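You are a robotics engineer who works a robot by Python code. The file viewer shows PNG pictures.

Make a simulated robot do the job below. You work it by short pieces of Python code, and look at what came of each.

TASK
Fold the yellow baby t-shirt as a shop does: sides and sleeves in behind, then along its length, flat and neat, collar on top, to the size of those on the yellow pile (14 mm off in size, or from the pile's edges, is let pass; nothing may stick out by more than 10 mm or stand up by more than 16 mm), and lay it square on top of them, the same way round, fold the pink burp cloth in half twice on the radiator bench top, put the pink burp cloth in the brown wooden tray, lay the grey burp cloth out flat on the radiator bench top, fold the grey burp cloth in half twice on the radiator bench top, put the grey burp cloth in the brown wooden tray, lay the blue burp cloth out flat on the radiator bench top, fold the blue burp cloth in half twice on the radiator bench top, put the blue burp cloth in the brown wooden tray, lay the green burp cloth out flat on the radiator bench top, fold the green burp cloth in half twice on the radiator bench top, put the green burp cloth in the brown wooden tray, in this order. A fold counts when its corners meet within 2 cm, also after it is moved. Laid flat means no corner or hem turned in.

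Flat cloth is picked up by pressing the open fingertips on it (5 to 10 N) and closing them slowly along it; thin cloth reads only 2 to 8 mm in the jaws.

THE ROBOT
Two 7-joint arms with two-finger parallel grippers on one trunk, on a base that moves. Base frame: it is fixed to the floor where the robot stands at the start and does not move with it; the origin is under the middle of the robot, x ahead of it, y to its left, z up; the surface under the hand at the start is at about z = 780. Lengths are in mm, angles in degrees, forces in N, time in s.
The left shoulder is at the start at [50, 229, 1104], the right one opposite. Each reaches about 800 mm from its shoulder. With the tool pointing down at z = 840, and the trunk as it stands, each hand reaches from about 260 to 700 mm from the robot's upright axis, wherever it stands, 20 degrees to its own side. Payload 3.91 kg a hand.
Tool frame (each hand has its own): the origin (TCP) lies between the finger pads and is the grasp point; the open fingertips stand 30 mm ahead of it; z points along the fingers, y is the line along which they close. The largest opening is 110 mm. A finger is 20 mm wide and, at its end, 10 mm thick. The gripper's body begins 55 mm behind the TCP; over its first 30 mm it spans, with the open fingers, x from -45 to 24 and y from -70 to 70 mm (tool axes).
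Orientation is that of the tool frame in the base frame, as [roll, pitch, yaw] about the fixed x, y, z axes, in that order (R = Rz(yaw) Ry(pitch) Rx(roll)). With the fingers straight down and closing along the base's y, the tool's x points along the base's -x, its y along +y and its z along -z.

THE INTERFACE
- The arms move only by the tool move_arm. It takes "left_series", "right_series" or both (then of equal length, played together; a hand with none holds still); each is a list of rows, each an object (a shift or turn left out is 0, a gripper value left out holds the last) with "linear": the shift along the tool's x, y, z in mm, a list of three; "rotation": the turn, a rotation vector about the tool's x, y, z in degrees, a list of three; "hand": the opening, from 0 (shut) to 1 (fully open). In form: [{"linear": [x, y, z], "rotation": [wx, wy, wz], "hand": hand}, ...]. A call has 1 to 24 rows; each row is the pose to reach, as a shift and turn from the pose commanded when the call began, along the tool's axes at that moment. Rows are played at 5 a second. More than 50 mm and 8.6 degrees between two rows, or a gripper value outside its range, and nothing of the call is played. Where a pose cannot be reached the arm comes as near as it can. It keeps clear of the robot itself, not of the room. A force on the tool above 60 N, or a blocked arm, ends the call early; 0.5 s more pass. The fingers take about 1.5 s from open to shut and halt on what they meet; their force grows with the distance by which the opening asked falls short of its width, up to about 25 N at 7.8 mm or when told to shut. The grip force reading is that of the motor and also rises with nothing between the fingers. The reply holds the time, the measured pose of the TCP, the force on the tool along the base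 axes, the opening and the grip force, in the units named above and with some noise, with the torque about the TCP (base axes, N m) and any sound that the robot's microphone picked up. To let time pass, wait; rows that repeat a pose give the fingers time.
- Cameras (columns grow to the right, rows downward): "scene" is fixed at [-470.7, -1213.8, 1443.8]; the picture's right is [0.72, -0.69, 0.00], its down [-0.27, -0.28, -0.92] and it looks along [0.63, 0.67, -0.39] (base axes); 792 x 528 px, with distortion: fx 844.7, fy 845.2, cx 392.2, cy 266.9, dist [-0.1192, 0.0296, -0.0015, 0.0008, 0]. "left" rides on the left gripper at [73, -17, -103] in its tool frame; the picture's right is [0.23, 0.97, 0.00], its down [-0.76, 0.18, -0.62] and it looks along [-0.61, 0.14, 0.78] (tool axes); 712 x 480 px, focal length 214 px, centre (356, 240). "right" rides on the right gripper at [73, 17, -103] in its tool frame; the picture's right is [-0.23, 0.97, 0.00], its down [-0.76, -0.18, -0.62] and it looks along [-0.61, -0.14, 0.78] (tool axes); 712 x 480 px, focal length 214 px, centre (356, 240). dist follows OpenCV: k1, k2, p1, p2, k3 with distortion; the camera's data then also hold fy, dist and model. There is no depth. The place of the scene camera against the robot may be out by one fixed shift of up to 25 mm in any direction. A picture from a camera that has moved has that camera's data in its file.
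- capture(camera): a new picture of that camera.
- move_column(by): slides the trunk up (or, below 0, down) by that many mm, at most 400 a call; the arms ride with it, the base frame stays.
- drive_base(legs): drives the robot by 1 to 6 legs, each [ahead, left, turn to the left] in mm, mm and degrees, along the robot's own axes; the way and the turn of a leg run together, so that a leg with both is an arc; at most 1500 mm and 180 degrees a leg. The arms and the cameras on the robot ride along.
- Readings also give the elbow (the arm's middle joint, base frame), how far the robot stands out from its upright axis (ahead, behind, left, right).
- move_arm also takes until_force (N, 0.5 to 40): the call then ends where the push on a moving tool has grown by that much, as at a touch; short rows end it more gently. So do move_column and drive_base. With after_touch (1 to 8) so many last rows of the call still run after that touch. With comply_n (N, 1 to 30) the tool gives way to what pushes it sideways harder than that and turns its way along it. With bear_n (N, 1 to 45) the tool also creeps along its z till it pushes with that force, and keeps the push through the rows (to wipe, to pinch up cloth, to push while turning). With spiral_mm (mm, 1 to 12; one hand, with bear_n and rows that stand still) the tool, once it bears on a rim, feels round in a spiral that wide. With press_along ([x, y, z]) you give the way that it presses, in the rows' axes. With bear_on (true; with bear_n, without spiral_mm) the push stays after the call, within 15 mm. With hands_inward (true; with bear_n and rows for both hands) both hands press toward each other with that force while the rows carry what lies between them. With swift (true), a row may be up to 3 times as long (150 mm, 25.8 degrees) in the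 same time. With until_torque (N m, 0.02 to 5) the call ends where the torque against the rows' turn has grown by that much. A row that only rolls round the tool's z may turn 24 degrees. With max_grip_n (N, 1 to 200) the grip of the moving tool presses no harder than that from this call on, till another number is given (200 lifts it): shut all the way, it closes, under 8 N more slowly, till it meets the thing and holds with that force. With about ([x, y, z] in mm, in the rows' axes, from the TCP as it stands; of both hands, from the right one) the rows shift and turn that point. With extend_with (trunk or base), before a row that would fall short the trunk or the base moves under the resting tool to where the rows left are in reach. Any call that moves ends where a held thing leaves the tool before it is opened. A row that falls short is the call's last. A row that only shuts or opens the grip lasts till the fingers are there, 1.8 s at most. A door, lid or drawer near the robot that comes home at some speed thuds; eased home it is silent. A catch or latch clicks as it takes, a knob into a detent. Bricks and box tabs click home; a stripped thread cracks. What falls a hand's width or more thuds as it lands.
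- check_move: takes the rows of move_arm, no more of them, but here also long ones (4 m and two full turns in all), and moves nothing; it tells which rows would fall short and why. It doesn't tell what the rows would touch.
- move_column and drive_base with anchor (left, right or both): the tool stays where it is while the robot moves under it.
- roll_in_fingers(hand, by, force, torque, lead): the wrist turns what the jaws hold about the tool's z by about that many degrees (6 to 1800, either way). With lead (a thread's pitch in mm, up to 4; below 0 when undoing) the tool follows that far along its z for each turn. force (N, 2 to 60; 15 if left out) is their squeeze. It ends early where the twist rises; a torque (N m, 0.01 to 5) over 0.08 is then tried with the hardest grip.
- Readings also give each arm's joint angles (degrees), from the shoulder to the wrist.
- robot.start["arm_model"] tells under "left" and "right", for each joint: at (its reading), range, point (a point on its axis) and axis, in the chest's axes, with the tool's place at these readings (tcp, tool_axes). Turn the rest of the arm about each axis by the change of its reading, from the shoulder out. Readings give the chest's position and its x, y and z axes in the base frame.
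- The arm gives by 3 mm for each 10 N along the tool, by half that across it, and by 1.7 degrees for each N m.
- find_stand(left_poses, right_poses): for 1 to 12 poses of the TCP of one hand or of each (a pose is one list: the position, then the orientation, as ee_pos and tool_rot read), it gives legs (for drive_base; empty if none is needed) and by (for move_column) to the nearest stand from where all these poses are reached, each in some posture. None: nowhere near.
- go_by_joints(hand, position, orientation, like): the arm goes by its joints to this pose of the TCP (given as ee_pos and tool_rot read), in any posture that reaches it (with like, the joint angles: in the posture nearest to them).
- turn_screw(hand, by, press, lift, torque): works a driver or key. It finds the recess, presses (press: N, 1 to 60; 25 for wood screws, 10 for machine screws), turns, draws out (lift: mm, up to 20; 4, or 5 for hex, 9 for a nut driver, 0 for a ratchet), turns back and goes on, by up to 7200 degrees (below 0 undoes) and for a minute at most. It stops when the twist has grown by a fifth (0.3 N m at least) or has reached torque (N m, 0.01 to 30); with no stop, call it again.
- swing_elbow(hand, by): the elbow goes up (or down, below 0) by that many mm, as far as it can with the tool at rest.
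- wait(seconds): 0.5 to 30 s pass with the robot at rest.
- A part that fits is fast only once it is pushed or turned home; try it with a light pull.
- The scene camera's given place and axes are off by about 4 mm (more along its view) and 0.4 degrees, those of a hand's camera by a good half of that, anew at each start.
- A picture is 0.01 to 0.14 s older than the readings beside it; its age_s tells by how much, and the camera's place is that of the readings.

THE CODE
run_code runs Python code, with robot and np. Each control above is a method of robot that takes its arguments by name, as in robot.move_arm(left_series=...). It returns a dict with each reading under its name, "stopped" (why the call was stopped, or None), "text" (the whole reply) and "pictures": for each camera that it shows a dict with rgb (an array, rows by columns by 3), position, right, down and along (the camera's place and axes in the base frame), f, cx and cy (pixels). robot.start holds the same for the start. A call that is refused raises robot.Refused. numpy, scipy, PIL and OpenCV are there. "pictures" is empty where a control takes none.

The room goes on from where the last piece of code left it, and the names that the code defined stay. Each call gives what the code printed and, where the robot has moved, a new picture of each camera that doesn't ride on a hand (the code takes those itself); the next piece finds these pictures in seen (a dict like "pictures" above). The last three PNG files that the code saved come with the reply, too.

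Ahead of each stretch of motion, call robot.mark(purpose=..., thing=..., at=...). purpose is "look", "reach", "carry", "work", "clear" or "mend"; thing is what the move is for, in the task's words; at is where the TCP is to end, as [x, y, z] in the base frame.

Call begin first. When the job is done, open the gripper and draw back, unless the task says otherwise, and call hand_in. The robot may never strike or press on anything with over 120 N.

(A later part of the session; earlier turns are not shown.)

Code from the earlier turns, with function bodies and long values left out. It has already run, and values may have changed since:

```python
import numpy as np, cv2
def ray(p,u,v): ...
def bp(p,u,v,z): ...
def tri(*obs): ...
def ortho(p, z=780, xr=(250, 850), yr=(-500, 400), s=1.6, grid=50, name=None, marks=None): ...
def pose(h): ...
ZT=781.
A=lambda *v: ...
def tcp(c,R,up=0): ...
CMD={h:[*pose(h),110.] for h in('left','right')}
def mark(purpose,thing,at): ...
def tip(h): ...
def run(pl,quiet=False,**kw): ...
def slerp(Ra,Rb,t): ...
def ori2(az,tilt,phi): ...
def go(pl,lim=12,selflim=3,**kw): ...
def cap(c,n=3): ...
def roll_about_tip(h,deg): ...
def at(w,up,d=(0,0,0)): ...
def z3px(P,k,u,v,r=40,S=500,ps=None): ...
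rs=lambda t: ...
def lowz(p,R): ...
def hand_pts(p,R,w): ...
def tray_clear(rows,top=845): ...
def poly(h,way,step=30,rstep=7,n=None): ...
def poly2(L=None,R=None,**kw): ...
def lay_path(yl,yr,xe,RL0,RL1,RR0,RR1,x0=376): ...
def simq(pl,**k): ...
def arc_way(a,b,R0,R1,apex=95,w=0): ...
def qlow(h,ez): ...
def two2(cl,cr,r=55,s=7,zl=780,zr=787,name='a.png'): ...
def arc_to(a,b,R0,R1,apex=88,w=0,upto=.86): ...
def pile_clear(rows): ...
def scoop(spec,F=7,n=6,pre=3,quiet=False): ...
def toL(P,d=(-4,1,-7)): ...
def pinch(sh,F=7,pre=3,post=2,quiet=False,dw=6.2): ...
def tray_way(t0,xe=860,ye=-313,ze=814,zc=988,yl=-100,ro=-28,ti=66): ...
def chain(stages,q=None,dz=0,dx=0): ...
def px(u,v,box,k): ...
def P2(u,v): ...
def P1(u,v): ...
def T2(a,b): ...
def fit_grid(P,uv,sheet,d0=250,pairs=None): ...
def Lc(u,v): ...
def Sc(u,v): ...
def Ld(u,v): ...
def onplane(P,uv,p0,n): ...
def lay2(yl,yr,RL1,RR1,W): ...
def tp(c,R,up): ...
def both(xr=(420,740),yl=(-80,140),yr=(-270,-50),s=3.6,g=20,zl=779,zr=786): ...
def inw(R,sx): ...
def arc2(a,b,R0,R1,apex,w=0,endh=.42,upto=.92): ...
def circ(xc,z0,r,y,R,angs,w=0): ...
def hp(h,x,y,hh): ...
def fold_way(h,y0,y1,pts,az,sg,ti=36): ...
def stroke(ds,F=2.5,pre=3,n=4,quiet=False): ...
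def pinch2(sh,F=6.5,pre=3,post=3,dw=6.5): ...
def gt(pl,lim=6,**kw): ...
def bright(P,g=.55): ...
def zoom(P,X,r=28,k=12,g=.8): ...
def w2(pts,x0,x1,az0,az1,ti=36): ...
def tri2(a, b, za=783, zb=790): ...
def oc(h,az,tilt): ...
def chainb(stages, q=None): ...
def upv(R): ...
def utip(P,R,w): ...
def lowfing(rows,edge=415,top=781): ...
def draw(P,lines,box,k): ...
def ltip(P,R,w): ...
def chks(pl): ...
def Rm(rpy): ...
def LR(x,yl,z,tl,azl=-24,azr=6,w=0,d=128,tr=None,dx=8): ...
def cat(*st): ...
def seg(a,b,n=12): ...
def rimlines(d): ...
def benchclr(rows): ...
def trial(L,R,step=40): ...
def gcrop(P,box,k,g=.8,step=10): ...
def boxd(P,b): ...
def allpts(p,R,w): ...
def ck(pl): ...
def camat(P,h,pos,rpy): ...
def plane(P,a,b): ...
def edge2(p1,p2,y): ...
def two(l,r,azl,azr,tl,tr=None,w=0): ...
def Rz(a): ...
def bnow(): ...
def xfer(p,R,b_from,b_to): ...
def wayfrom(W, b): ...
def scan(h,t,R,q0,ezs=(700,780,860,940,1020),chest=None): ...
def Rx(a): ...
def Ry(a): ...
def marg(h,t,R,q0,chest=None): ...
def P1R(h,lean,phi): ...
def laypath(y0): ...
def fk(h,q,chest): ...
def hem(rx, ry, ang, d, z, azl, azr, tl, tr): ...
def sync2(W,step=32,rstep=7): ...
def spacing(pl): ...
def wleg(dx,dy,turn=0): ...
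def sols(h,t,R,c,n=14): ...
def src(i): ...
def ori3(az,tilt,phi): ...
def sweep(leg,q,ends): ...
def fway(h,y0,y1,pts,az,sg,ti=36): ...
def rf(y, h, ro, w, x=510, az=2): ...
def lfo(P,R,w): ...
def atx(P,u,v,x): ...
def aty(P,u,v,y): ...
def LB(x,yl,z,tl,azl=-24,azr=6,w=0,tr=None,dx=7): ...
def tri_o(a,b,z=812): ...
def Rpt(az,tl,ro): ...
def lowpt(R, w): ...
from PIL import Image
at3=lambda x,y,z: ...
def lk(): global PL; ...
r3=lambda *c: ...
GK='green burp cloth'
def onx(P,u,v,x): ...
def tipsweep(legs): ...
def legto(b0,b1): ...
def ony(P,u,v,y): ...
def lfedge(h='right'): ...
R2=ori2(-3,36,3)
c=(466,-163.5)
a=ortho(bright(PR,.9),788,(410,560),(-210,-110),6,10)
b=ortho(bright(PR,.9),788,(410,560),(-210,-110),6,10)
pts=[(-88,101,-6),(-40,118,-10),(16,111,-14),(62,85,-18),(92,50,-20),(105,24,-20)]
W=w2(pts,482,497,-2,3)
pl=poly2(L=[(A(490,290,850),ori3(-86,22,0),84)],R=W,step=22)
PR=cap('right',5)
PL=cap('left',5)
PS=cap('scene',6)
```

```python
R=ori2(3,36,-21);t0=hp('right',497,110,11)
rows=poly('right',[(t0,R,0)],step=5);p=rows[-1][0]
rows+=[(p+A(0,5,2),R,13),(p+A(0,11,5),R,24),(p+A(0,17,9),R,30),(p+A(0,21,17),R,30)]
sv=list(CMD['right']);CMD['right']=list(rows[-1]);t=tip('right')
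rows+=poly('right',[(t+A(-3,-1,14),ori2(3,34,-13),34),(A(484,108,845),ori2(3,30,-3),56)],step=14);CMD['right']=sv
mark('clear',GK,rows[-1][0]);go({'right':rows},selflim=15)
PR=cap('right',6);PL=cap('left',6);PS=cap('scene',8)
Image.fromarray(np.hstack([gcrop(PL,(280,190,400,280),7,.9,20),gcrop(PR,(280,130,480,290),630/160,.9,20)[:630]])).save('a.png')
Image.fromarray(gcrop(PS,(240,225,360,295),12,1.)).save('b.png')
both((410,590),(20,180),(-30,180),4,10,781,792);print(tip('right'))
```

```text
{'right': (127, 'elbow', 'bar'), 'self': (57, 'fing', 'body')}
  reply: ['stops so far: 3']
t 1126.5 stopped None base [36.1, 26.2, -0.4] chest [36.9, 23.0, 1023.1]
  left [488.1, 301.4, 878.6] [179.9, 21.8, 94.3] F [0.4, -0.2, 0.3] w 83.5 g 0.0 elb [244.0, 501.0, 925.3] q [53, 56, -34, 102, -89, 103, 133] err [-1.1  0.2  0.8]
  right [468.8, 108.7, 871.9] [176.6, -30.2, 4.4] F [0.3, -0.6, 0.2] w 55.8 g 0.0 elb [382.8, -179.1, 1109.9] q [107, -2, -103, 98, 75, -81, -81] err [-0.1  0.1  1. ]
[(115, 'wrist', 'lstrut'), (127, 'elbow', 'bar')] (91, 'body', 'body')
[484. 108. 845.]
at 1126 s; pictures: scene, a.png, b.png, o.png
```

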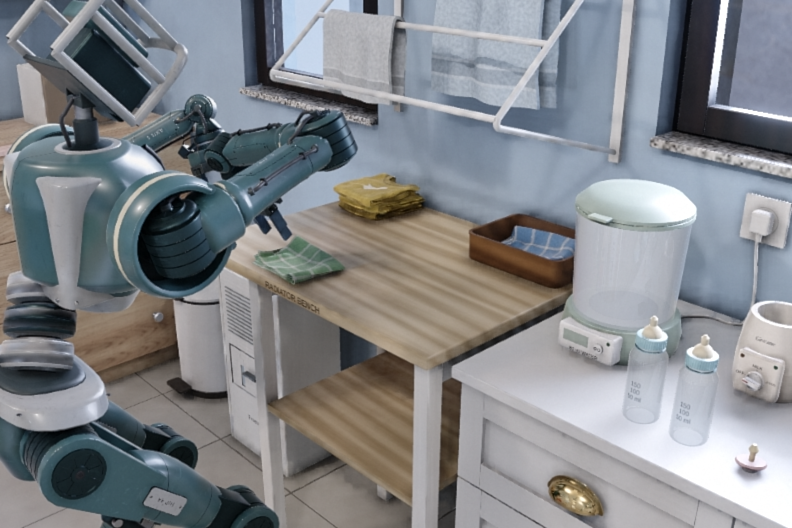

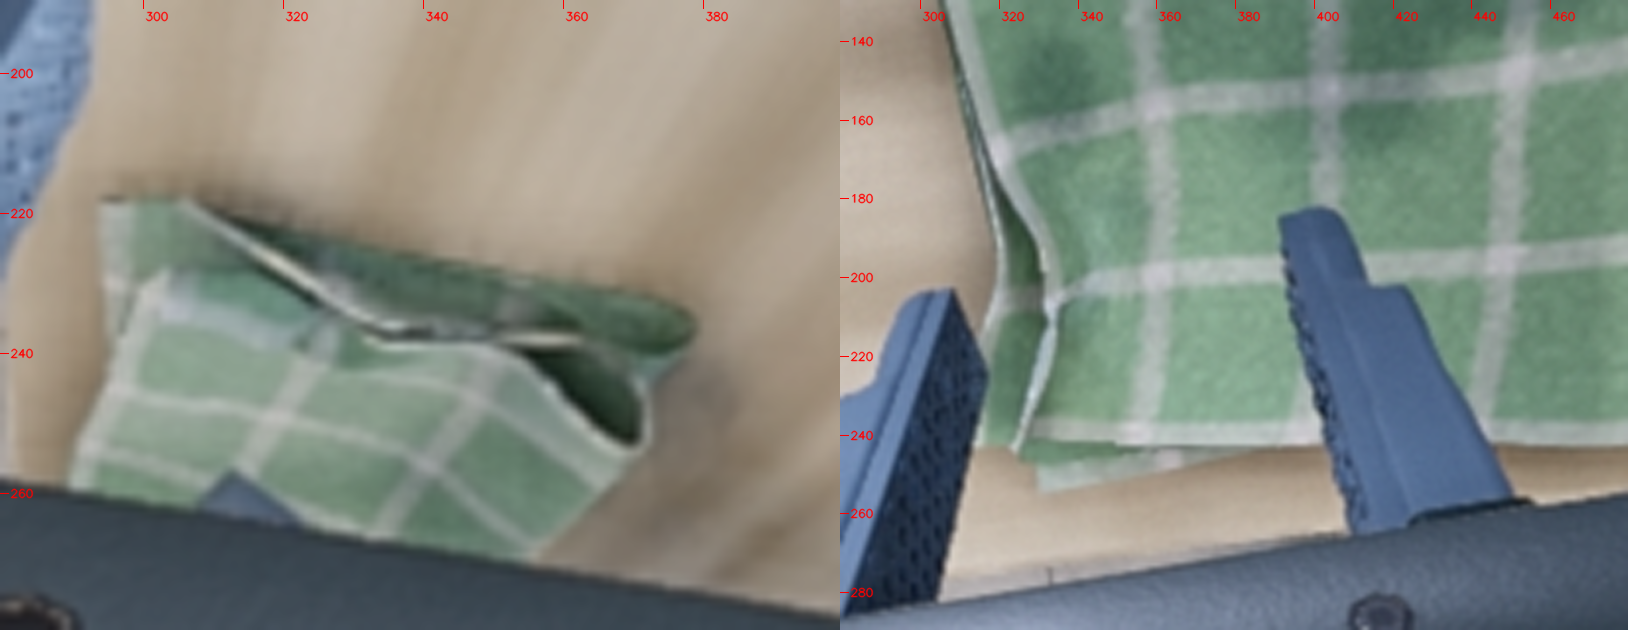

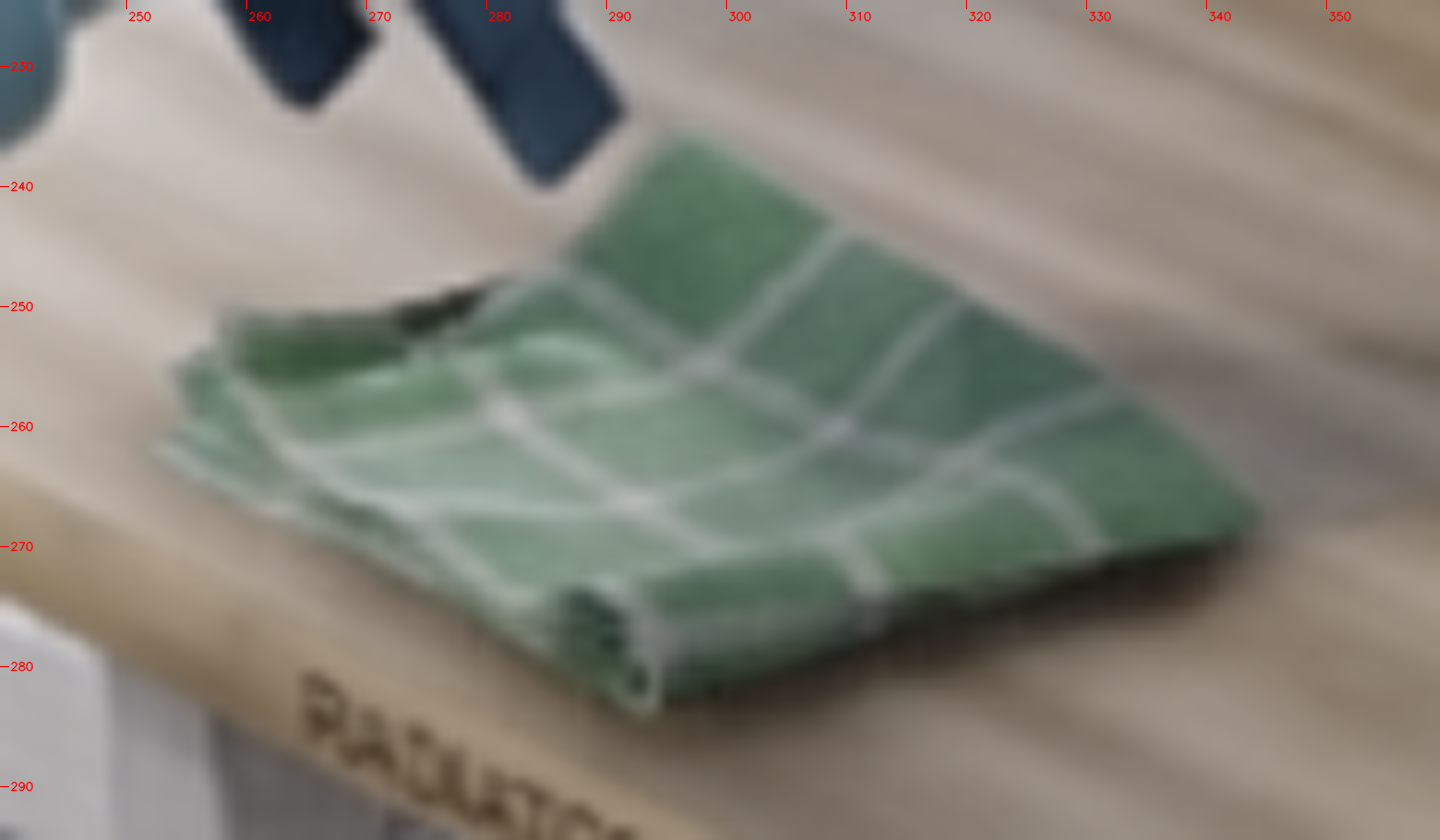

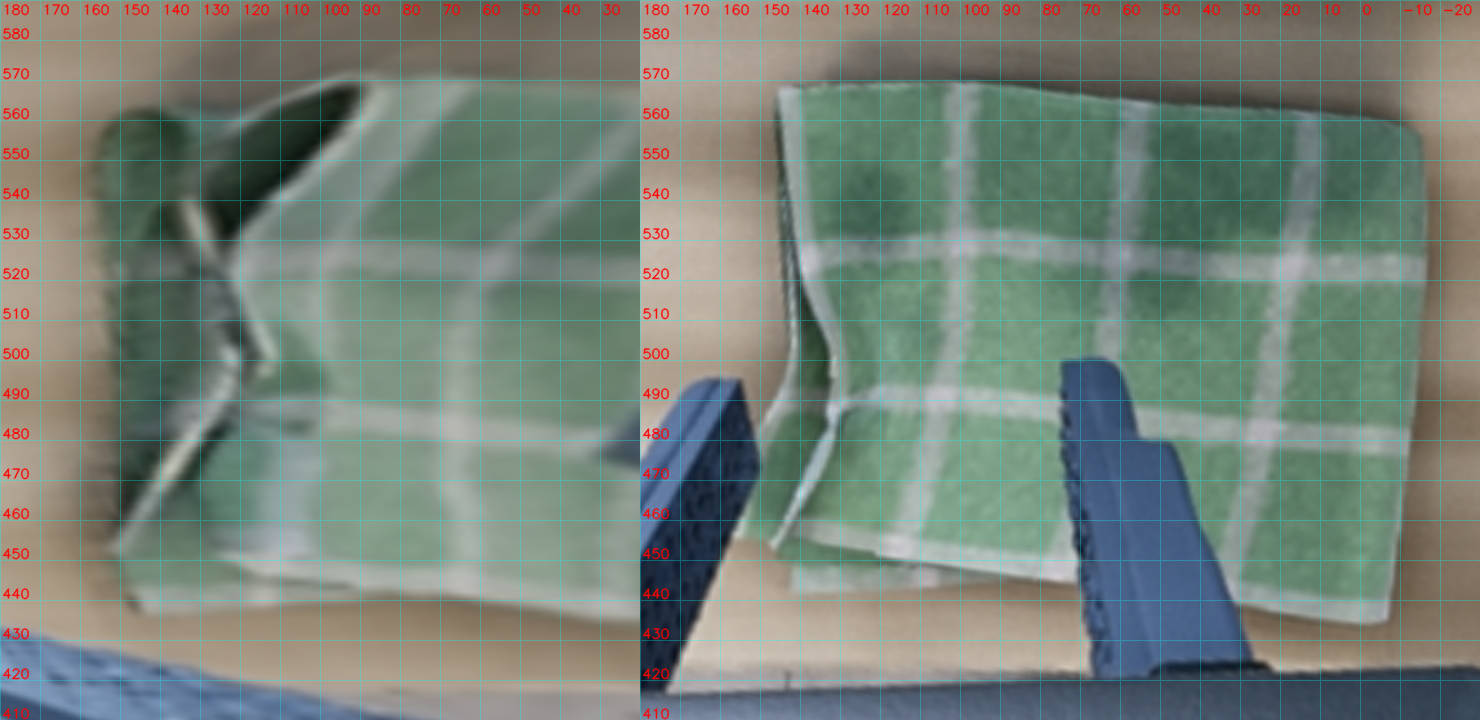

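```python
PR=cap('right',12);PL=cap('left',12);PS=cap('scene',16)
Image.fromarray(np.hstack([gcrop(PL,(285,208,345,258),13,.9,10),gcrop(PR,(305,215,365,265),13,.9,10)])).save('a.png')
Image.fromarray(gcrop(PS,(246,242,286,272),28,1.,5)).save('b.png')
print(PR['position'],PL['position'])
```

```text
[480.38224  96.3378  998.2124 ] [463.92525 404.64125 949.252  ]
at 1126 s; pictures: a.png, b.png
```

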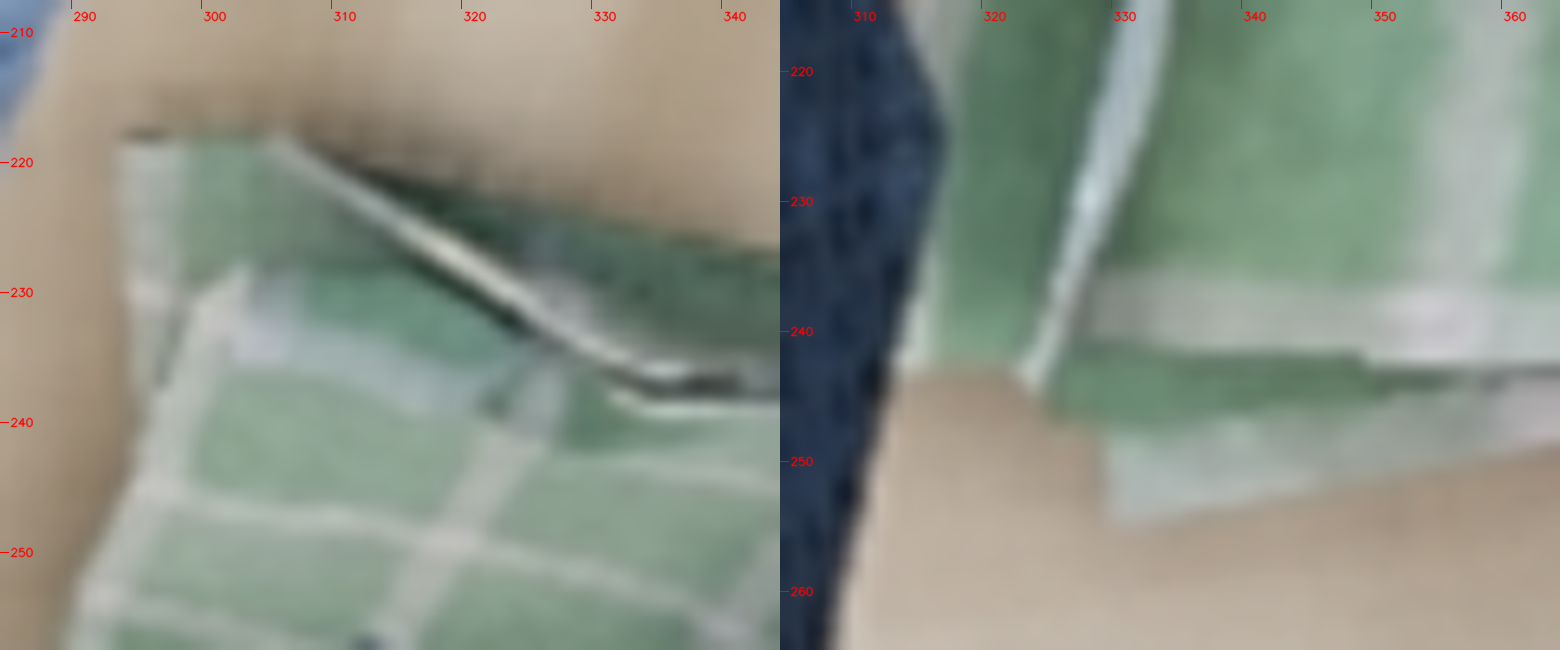

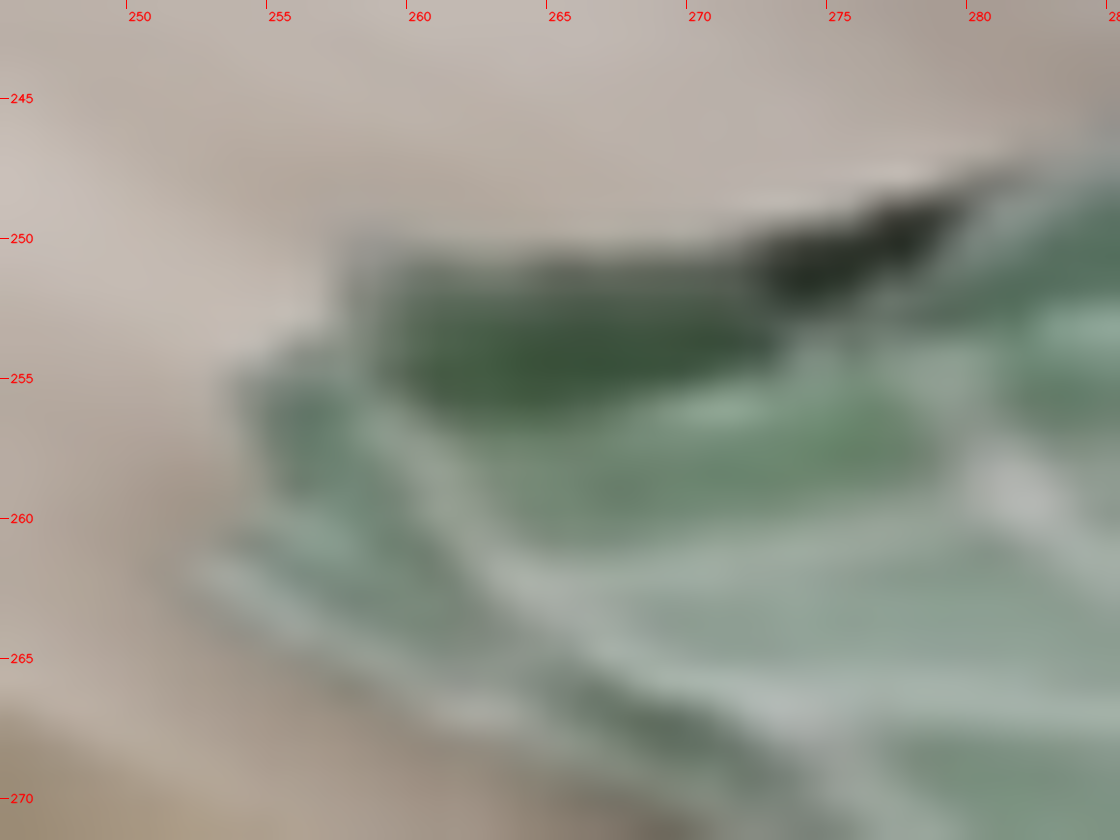

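```python
X1=bp(PR,329.7,254.8,788)
def align(P,u,v,X):
    o,d=ray(P,u,v);Q=dict(P);Q['position']=np.array(P['position'],float)+(X-(o+d*((X-o)@d)));return Q
PSa=align(PS,252,262,X1);PLa2=align(PL,293.5,218,X1);print(X1,PSa['position']-PS['position'],PLa2['position']-PL['position'])
print('L2',tri((PR,324.5,247),(PSa,253.8,259.8)))
print('L3',tri((PR,313.7,243),(PSa,253.7,255)),tri((PR,313.7,243),(PLa2,305.5,217.5)))
print('L4',tri((PR,323.5,244.5),(PSa,257.3,249.8)),tri((PR,323.5,244.5),(PLa2,303,228)))
print('L4 40-stripe at near hem',tri((PR,356,242),(PSa,264,262.5)),'L1 40-stripe',bp(PR,363,249,788))
print('L4 hem at mid',tri((PR,333.5,207),(PSa,274,253)))
```

```text
[440.8798756 143.6229887 788.       ] [3.40768761 0.95102005 6.53878027] [ 4.54070627 -4.02094065  5.44758805]
L2 (array([449.2, 147.7, 789.2]), [0.7, 0.7])
L3 (array([455.4, 156.1, 795.8]), [0.8, 0.8]) (array([456.2, 156.7, 791.6]), [0.7, 0.7])
L4 (array([455.3, 142.4, 811.7]), [0.2, 0.2]) (array([455.2, 144.8, 801.3]), [1.2, 1.2])
L4 40-stripe at near hem (array([450.9, 114.7, 792.8]), [0.1, 0.1]) L1 40-stripe [442.16929416 109.32316849 788.        ]
L4 hem at mid (array([487.4, 129.7, 799.5]), [0.4, 0.4])
at 1126 s; pictures: none, as the robot has not moved
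```

```python
Image.fromarray(np.hstack([gcrop(PL,(295,208,375,258),10,.9,10),gcrop(PR,(290,140,370,265),4,.9,10)])).save('a.png')
def curve3(PA,ptsA,PB,ptsB):
    from scipy.interpolate import interp1d
    B=np.array(ptsB,float);f=interp1d(np.arange(len(B)),B,axis=0);out=[]
    for uv in ptsA:
        best=min((tri((PA,*uv),(PB,*f(s)))[1][0],s) for s in np.linspace(0,len(B)-1,80));out.append(tri((PA,*uv),(PB,*f(best[1])))[0].tolist())
    return out
print('L3',curve3(PLa2,[(305.5,217.5),(313,223),(320,227.5),(327,232),(334,236),(345,236.5),(355,237.5)],PR,[(313.7,243),(316,220),(319.5,203),(319.5,188),(316,170),(311,150),(306,130)]))
print('L4 (scene)',curve3(PSa,[(257.3,249.8),(262,250.5),(268,250.5),(272,251),(276,253)],PR,[(323.5,244.5),(328,230),(331,218),(333.5,207),(332,195),(327,183),(320,168)]))
print('L4 (left)',curve3(PLa2,[(332,238),(338,239),(345,238.5),(352,238)],PR,[(323.5,244.5),(328,230),(331,218),(333.5,207),(332,195),(327,183),(320,168),(315,150)]))
```

```text
L3 [[457.0, 156.3, 791.2], [467.7, 152.5, 794.6], [478.5, 148.7, 796.8], [489.1, 144.0, 798.6], [500.3, 140.7, 800.5], [515.8, 140.6, 797.3], [530.4, 141.7, 796.0]]
L4 (scene) [[455.3, 142.4, 811.7], [463.7, 138.4, 809.1], [475.7, 133.3, 807.3], [483.7, 130.4, 804.8], [493.4, 130.1, 797.8]]
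L4 (left) [[499.0, 130.0, 798.2], [507.8, 132.0, 798.9], [517.0, 134.8, 797.1], [527.3, 137.5, 795.5]]
at 1126 s; pictures: a.png
```

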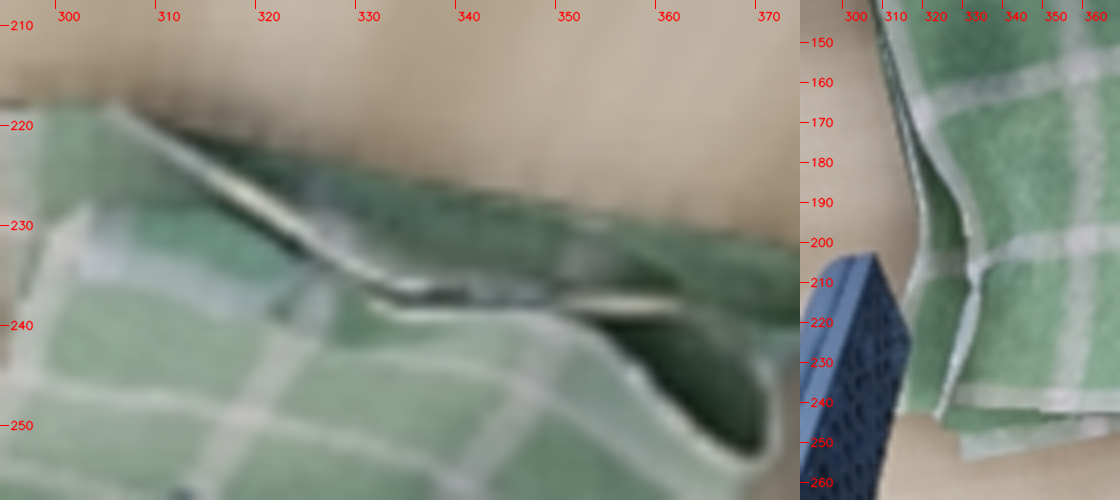

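```python
RC=ori2(3,22,-0.5);wC=46;c=(486,135)
way=[(tp((485,128),RC,36),slerp(CMD['right'][1],RC,.7),50),(tp(c,RC,22),RC,wC),(tp(c,RC,13),RC,wC)]
pl={'right':poly('right',way,step=12),'left':None};pl['left']=poly('left',[(A(490,315,850),CMD['left'][1],84)],n=len(pl['right']))
back=[(hp('right',x,y,h),ori2(az,tl,ro),0) for x,y,h,az,tl,ro in[(492,104,26,4,24,-8),(489,82,56,4,26,-12),(486,52,88,5,28,-12)]]
print(ck(poly2(R=way+back,step=20)))
mark('mend',GK,tcp(c,RC,7));go(pl,selflim=15,quiet=True)
p,R,w=CMD['right'];run({'right':[(p+A(0,0,-k),R,w) for k in np.arange(1,10,1.)]},until_force=.8)
print('z',round(pose('right')[0][2]-tcp((0,0),RC)[2]+ZT,1))
PR=cap('right',6);PL=cap('left',6);PS=cap('scene',6)
Image.fromarray(np.hstack([gcrop(PL,(280,190,400,280),7,.9,20),gcrop(PR,(270,130,450,290),630/160,.9,20)[:630]])).save('a.png')
Image.fromarray(gcrop(PS,(240,225,360,295),12,1.)).save('b.png')
```

```text
every row is in reach
{'right': (127, 'elbow', 'bar'), 'left': (121, 'wrist', 'lstrut'), 'self': (89, 'body', 'body')}
  reply: ['stops so far: 3']
  reply: ['stops so far: 3', "stopped in row 9 (right hand): the force on the tool changed by as much as was asked; the commanded pose now lies on the row's line, as far along as the tool got"]
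t 1130.3 stopped stopped in row 9 (right hand): the force on the tool changed by as much as was asked; the commanded pose now lies on the row's line, as far along as the tool got base [36.1, 26.2, -0.4] chest [36.9, 22.9, 1023.1]
  left [487.7, 325.8, 878.9] [179.9, 21.8, 94.3] F [0.2, -0.3, 0.3] w 83.5 g 0.0 elb [234.1, 509.1, 930.0] q [52, 58, -32, 100, -88, 103, 129] err [-1.5 -0.4  1.1]
  right [482.1, 134.9, 818.2] [179.3, -22.2, 3.1] F [0.4, -0.5, 0.9] w 46.8 g 0.1 elb [390.1, -157.8, 1065.0] q [99, -5, -104, 87, 77, -76, -87] err [0. 0. 0.]
[(132, 'wrist', 'lstrut'), (132, 'elbow', 'bar')] (90, 'fing', 'body')
z 787.4
at 1130 s; pictures: scene, a.png, b.png
```

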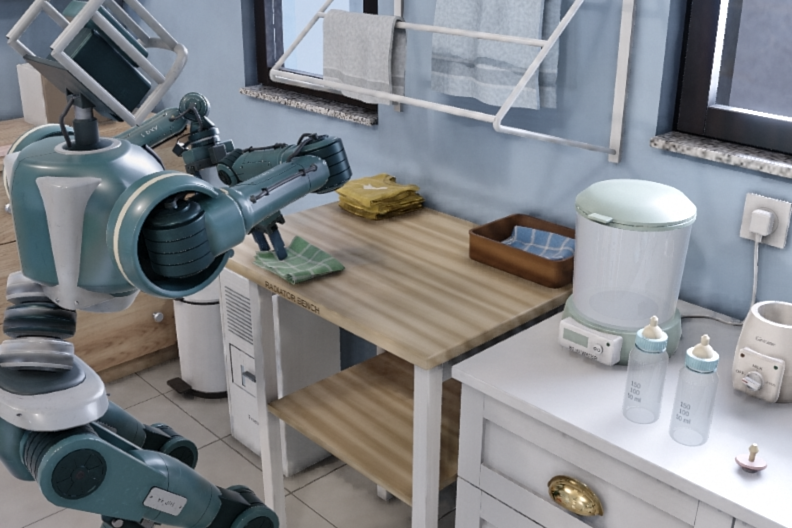

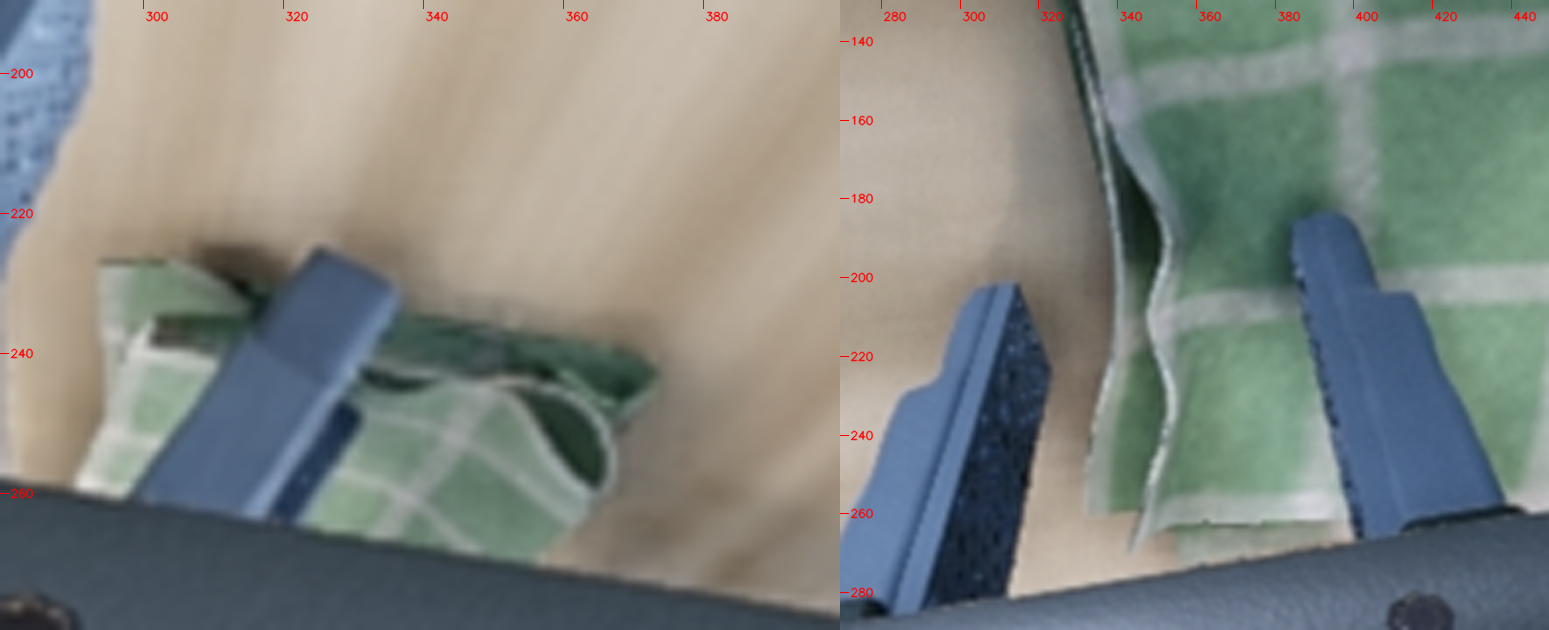

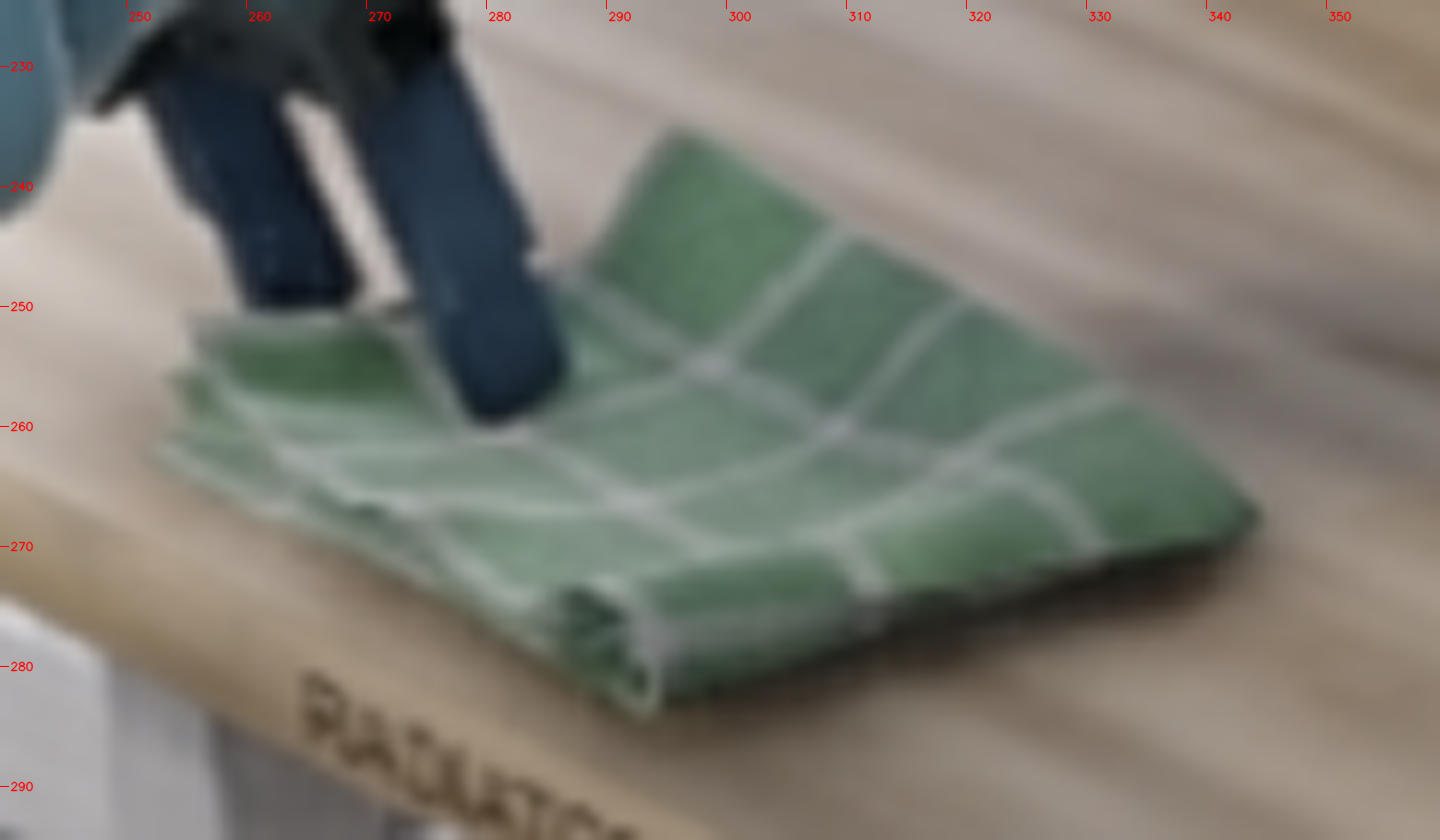

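```python
p,R,w=CMD['right'];p=p+A(0,0,1.3);d=A(1,-17,0)
rows=[(p,R,46)]+[(p+d*(46-x)/43,R,x) for x in(39,32,25,19,13)]+[(p+d*.9,R,0),(p+d,R,0)]+[(p+d,R,0)]*3
mark('mend',GK,rows[-1][0]);go({'right':rows},selflim=15)
PR=cap('right',6);PL=cap('left',6);PS=cap('scene',6)
Image.fromarray(np.hstack([gcrop(PL,(280,190,400,280),7,.9,20),gcrop(PR,(270,130,450,290),630/160,.9,20)[:630]])).save('a.png')
Image.fromarray(gcrop(PS,(240,225,360,295),12,1.)).save('b.png');print(tip('right'))
```

```text
{'right': (129, 'elbow', 'bar'), 'self': (89, 'fing', 'body')}
  reply: ['stops so far: 3']
t 1132.6 stopped None base [36.1, 26.2, -0.4] chest [36.8, 22.9, 1023.1]
  left [487.7, 325.8, 878.9] [179.9, 21.8, 94.3] F [0.1, -0.4, 0.3] w 83.5 g 0.1 elb [234.1, 509.1, 930.0] q [52, 58, -32, 100, -88, 103, 129] err [-1.5 -0.4  1.1]
  right [483.2, 118.0, 820.0] [179.6, -22.0, 3.0] F [0.8, 0.1, 2.3] w 4.0 g 5.1 elb [392.9, -176.0, 1067.1] q [99, -2, -104, 90, 77, -76, -87] err [0.1 0.1 0.5]
[(132, 'wrist', 'lstrut'), (129, 'elbow', 'bar')] (106, 'fing', 'body')
[494.43761215 118.14697599 791.7259554 ]
at 1133 s; pictures: scene, a.png, b.png
```

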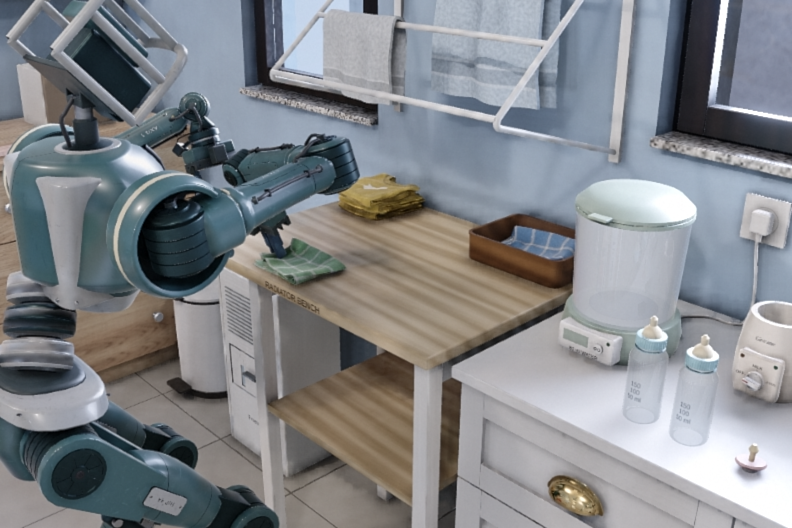

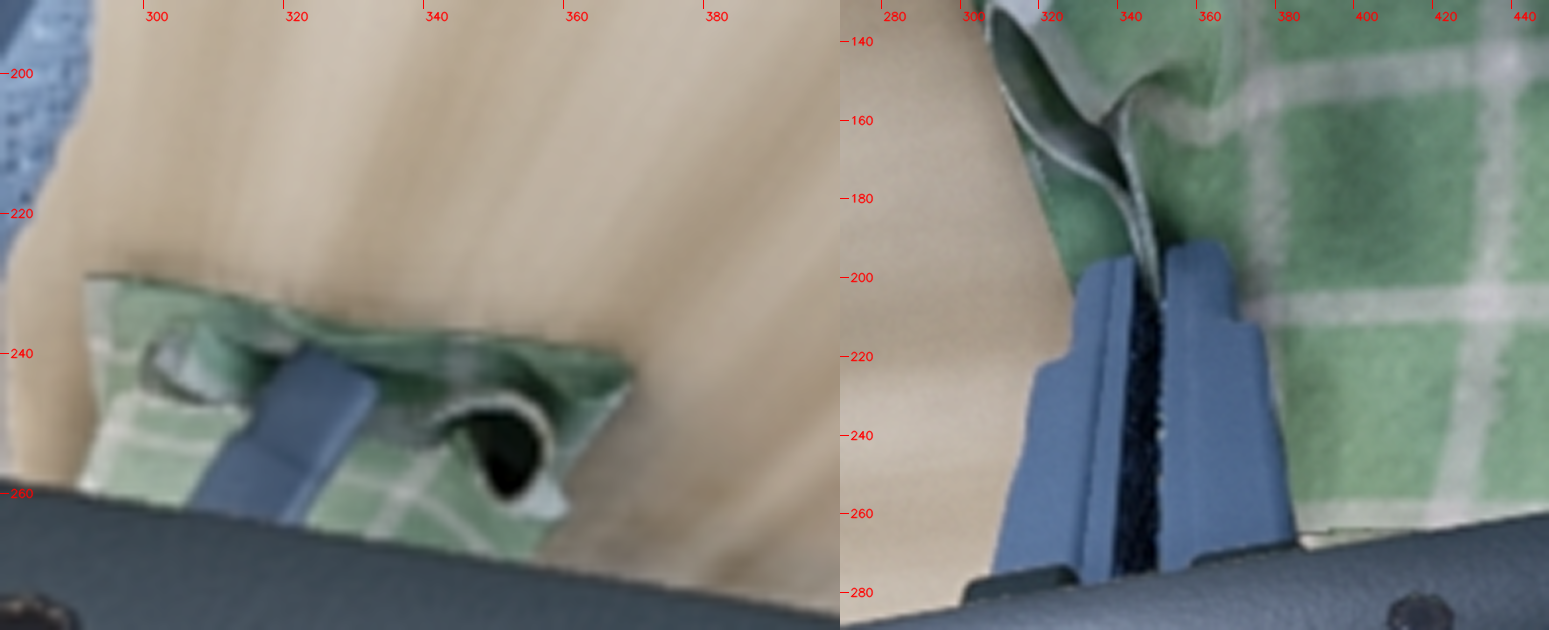

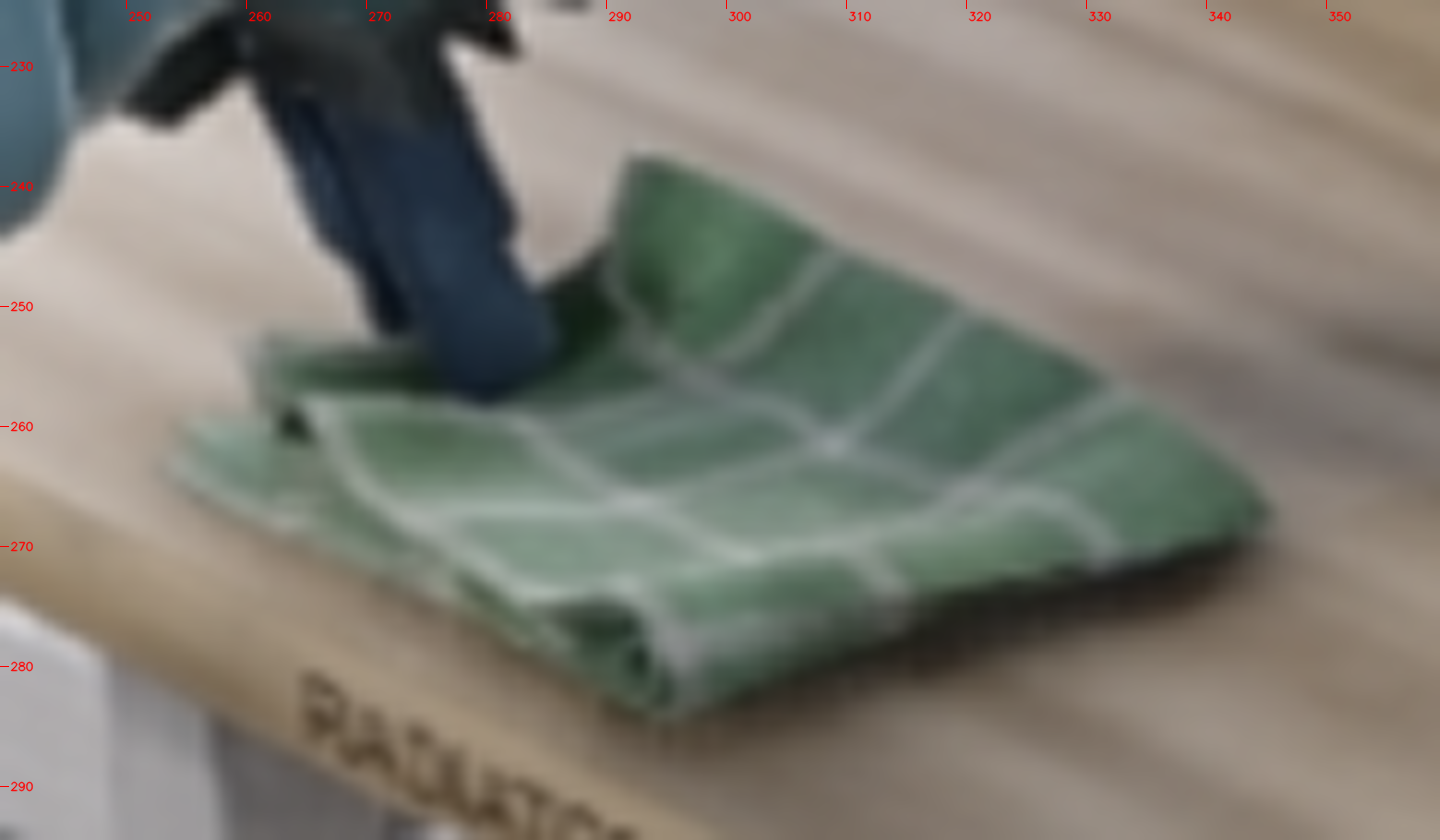

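```python
back=[(hp('right',x,y,h),ori2(az,tl,ro),0) for x,y,h,az,tl,ro in[(494,116,12,3,22,-1),(492,103,32,4,24,-5),(488,78,62,5,26,-8),(485,46,88,6,28,-10)]]
pl={'right':poly('right',back,step=18)}
mark('mend',GK,pl['right'][-1][0]);go(pl,selflim=15)
PR=cap('right',6);PL=cap('left',6);PS=cap('scene',6)
Image.fromarray(np.hstack([gcrop(PL,(280,190,400,280),7,.9,20),gcrop(PR,(240,100,460,290),630/190,.9,20)[:630]])).save('a.png')
Image.fromarray(gcrop(PS,(240,185,360,295),9,1.)).save('b.png')
both((410,590),(20,180),(-30,180),4,10,781,788);print(tip('right'))
```

```text
{'right': (113, 'cam', 'bar'), 'self': (110, 'fing', 'body')}
  reply: ['stops so far: 3']
t 1134.5 stopped None base [36.1, 26.2, -0.4] chest [36.8, 22.8, 1023.9]
  left [487.8, 325.8, 878.7] [179.9, 21.8, 94.3] F [0.3, 0.0, 0.3] w 83.5 g 0.0 elb [233.0, 508.9, 929.9] q [52, 58, -32, 100, -88, 103, 129] err [-1.4 -0.4  0.9]
  right [471.5, 49.0, 903.2] [169.3, -27.2, 11.1] F [0.2, -0.6, 0.0] w 3.2 g 3.5 elb [377.0, -227.2, 1131.1] q [111, 7, -101, 105, 80, -85, -91] err [ 1.  -0.1 -0.9]
[(132, 'wrist', 'lstrut'), (111, 'cam', 'bar')] (169, 'body', 'body')
[485.  46. 878.]
at 1135 s; pictures: scene, a.png, b.png, o.png
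```

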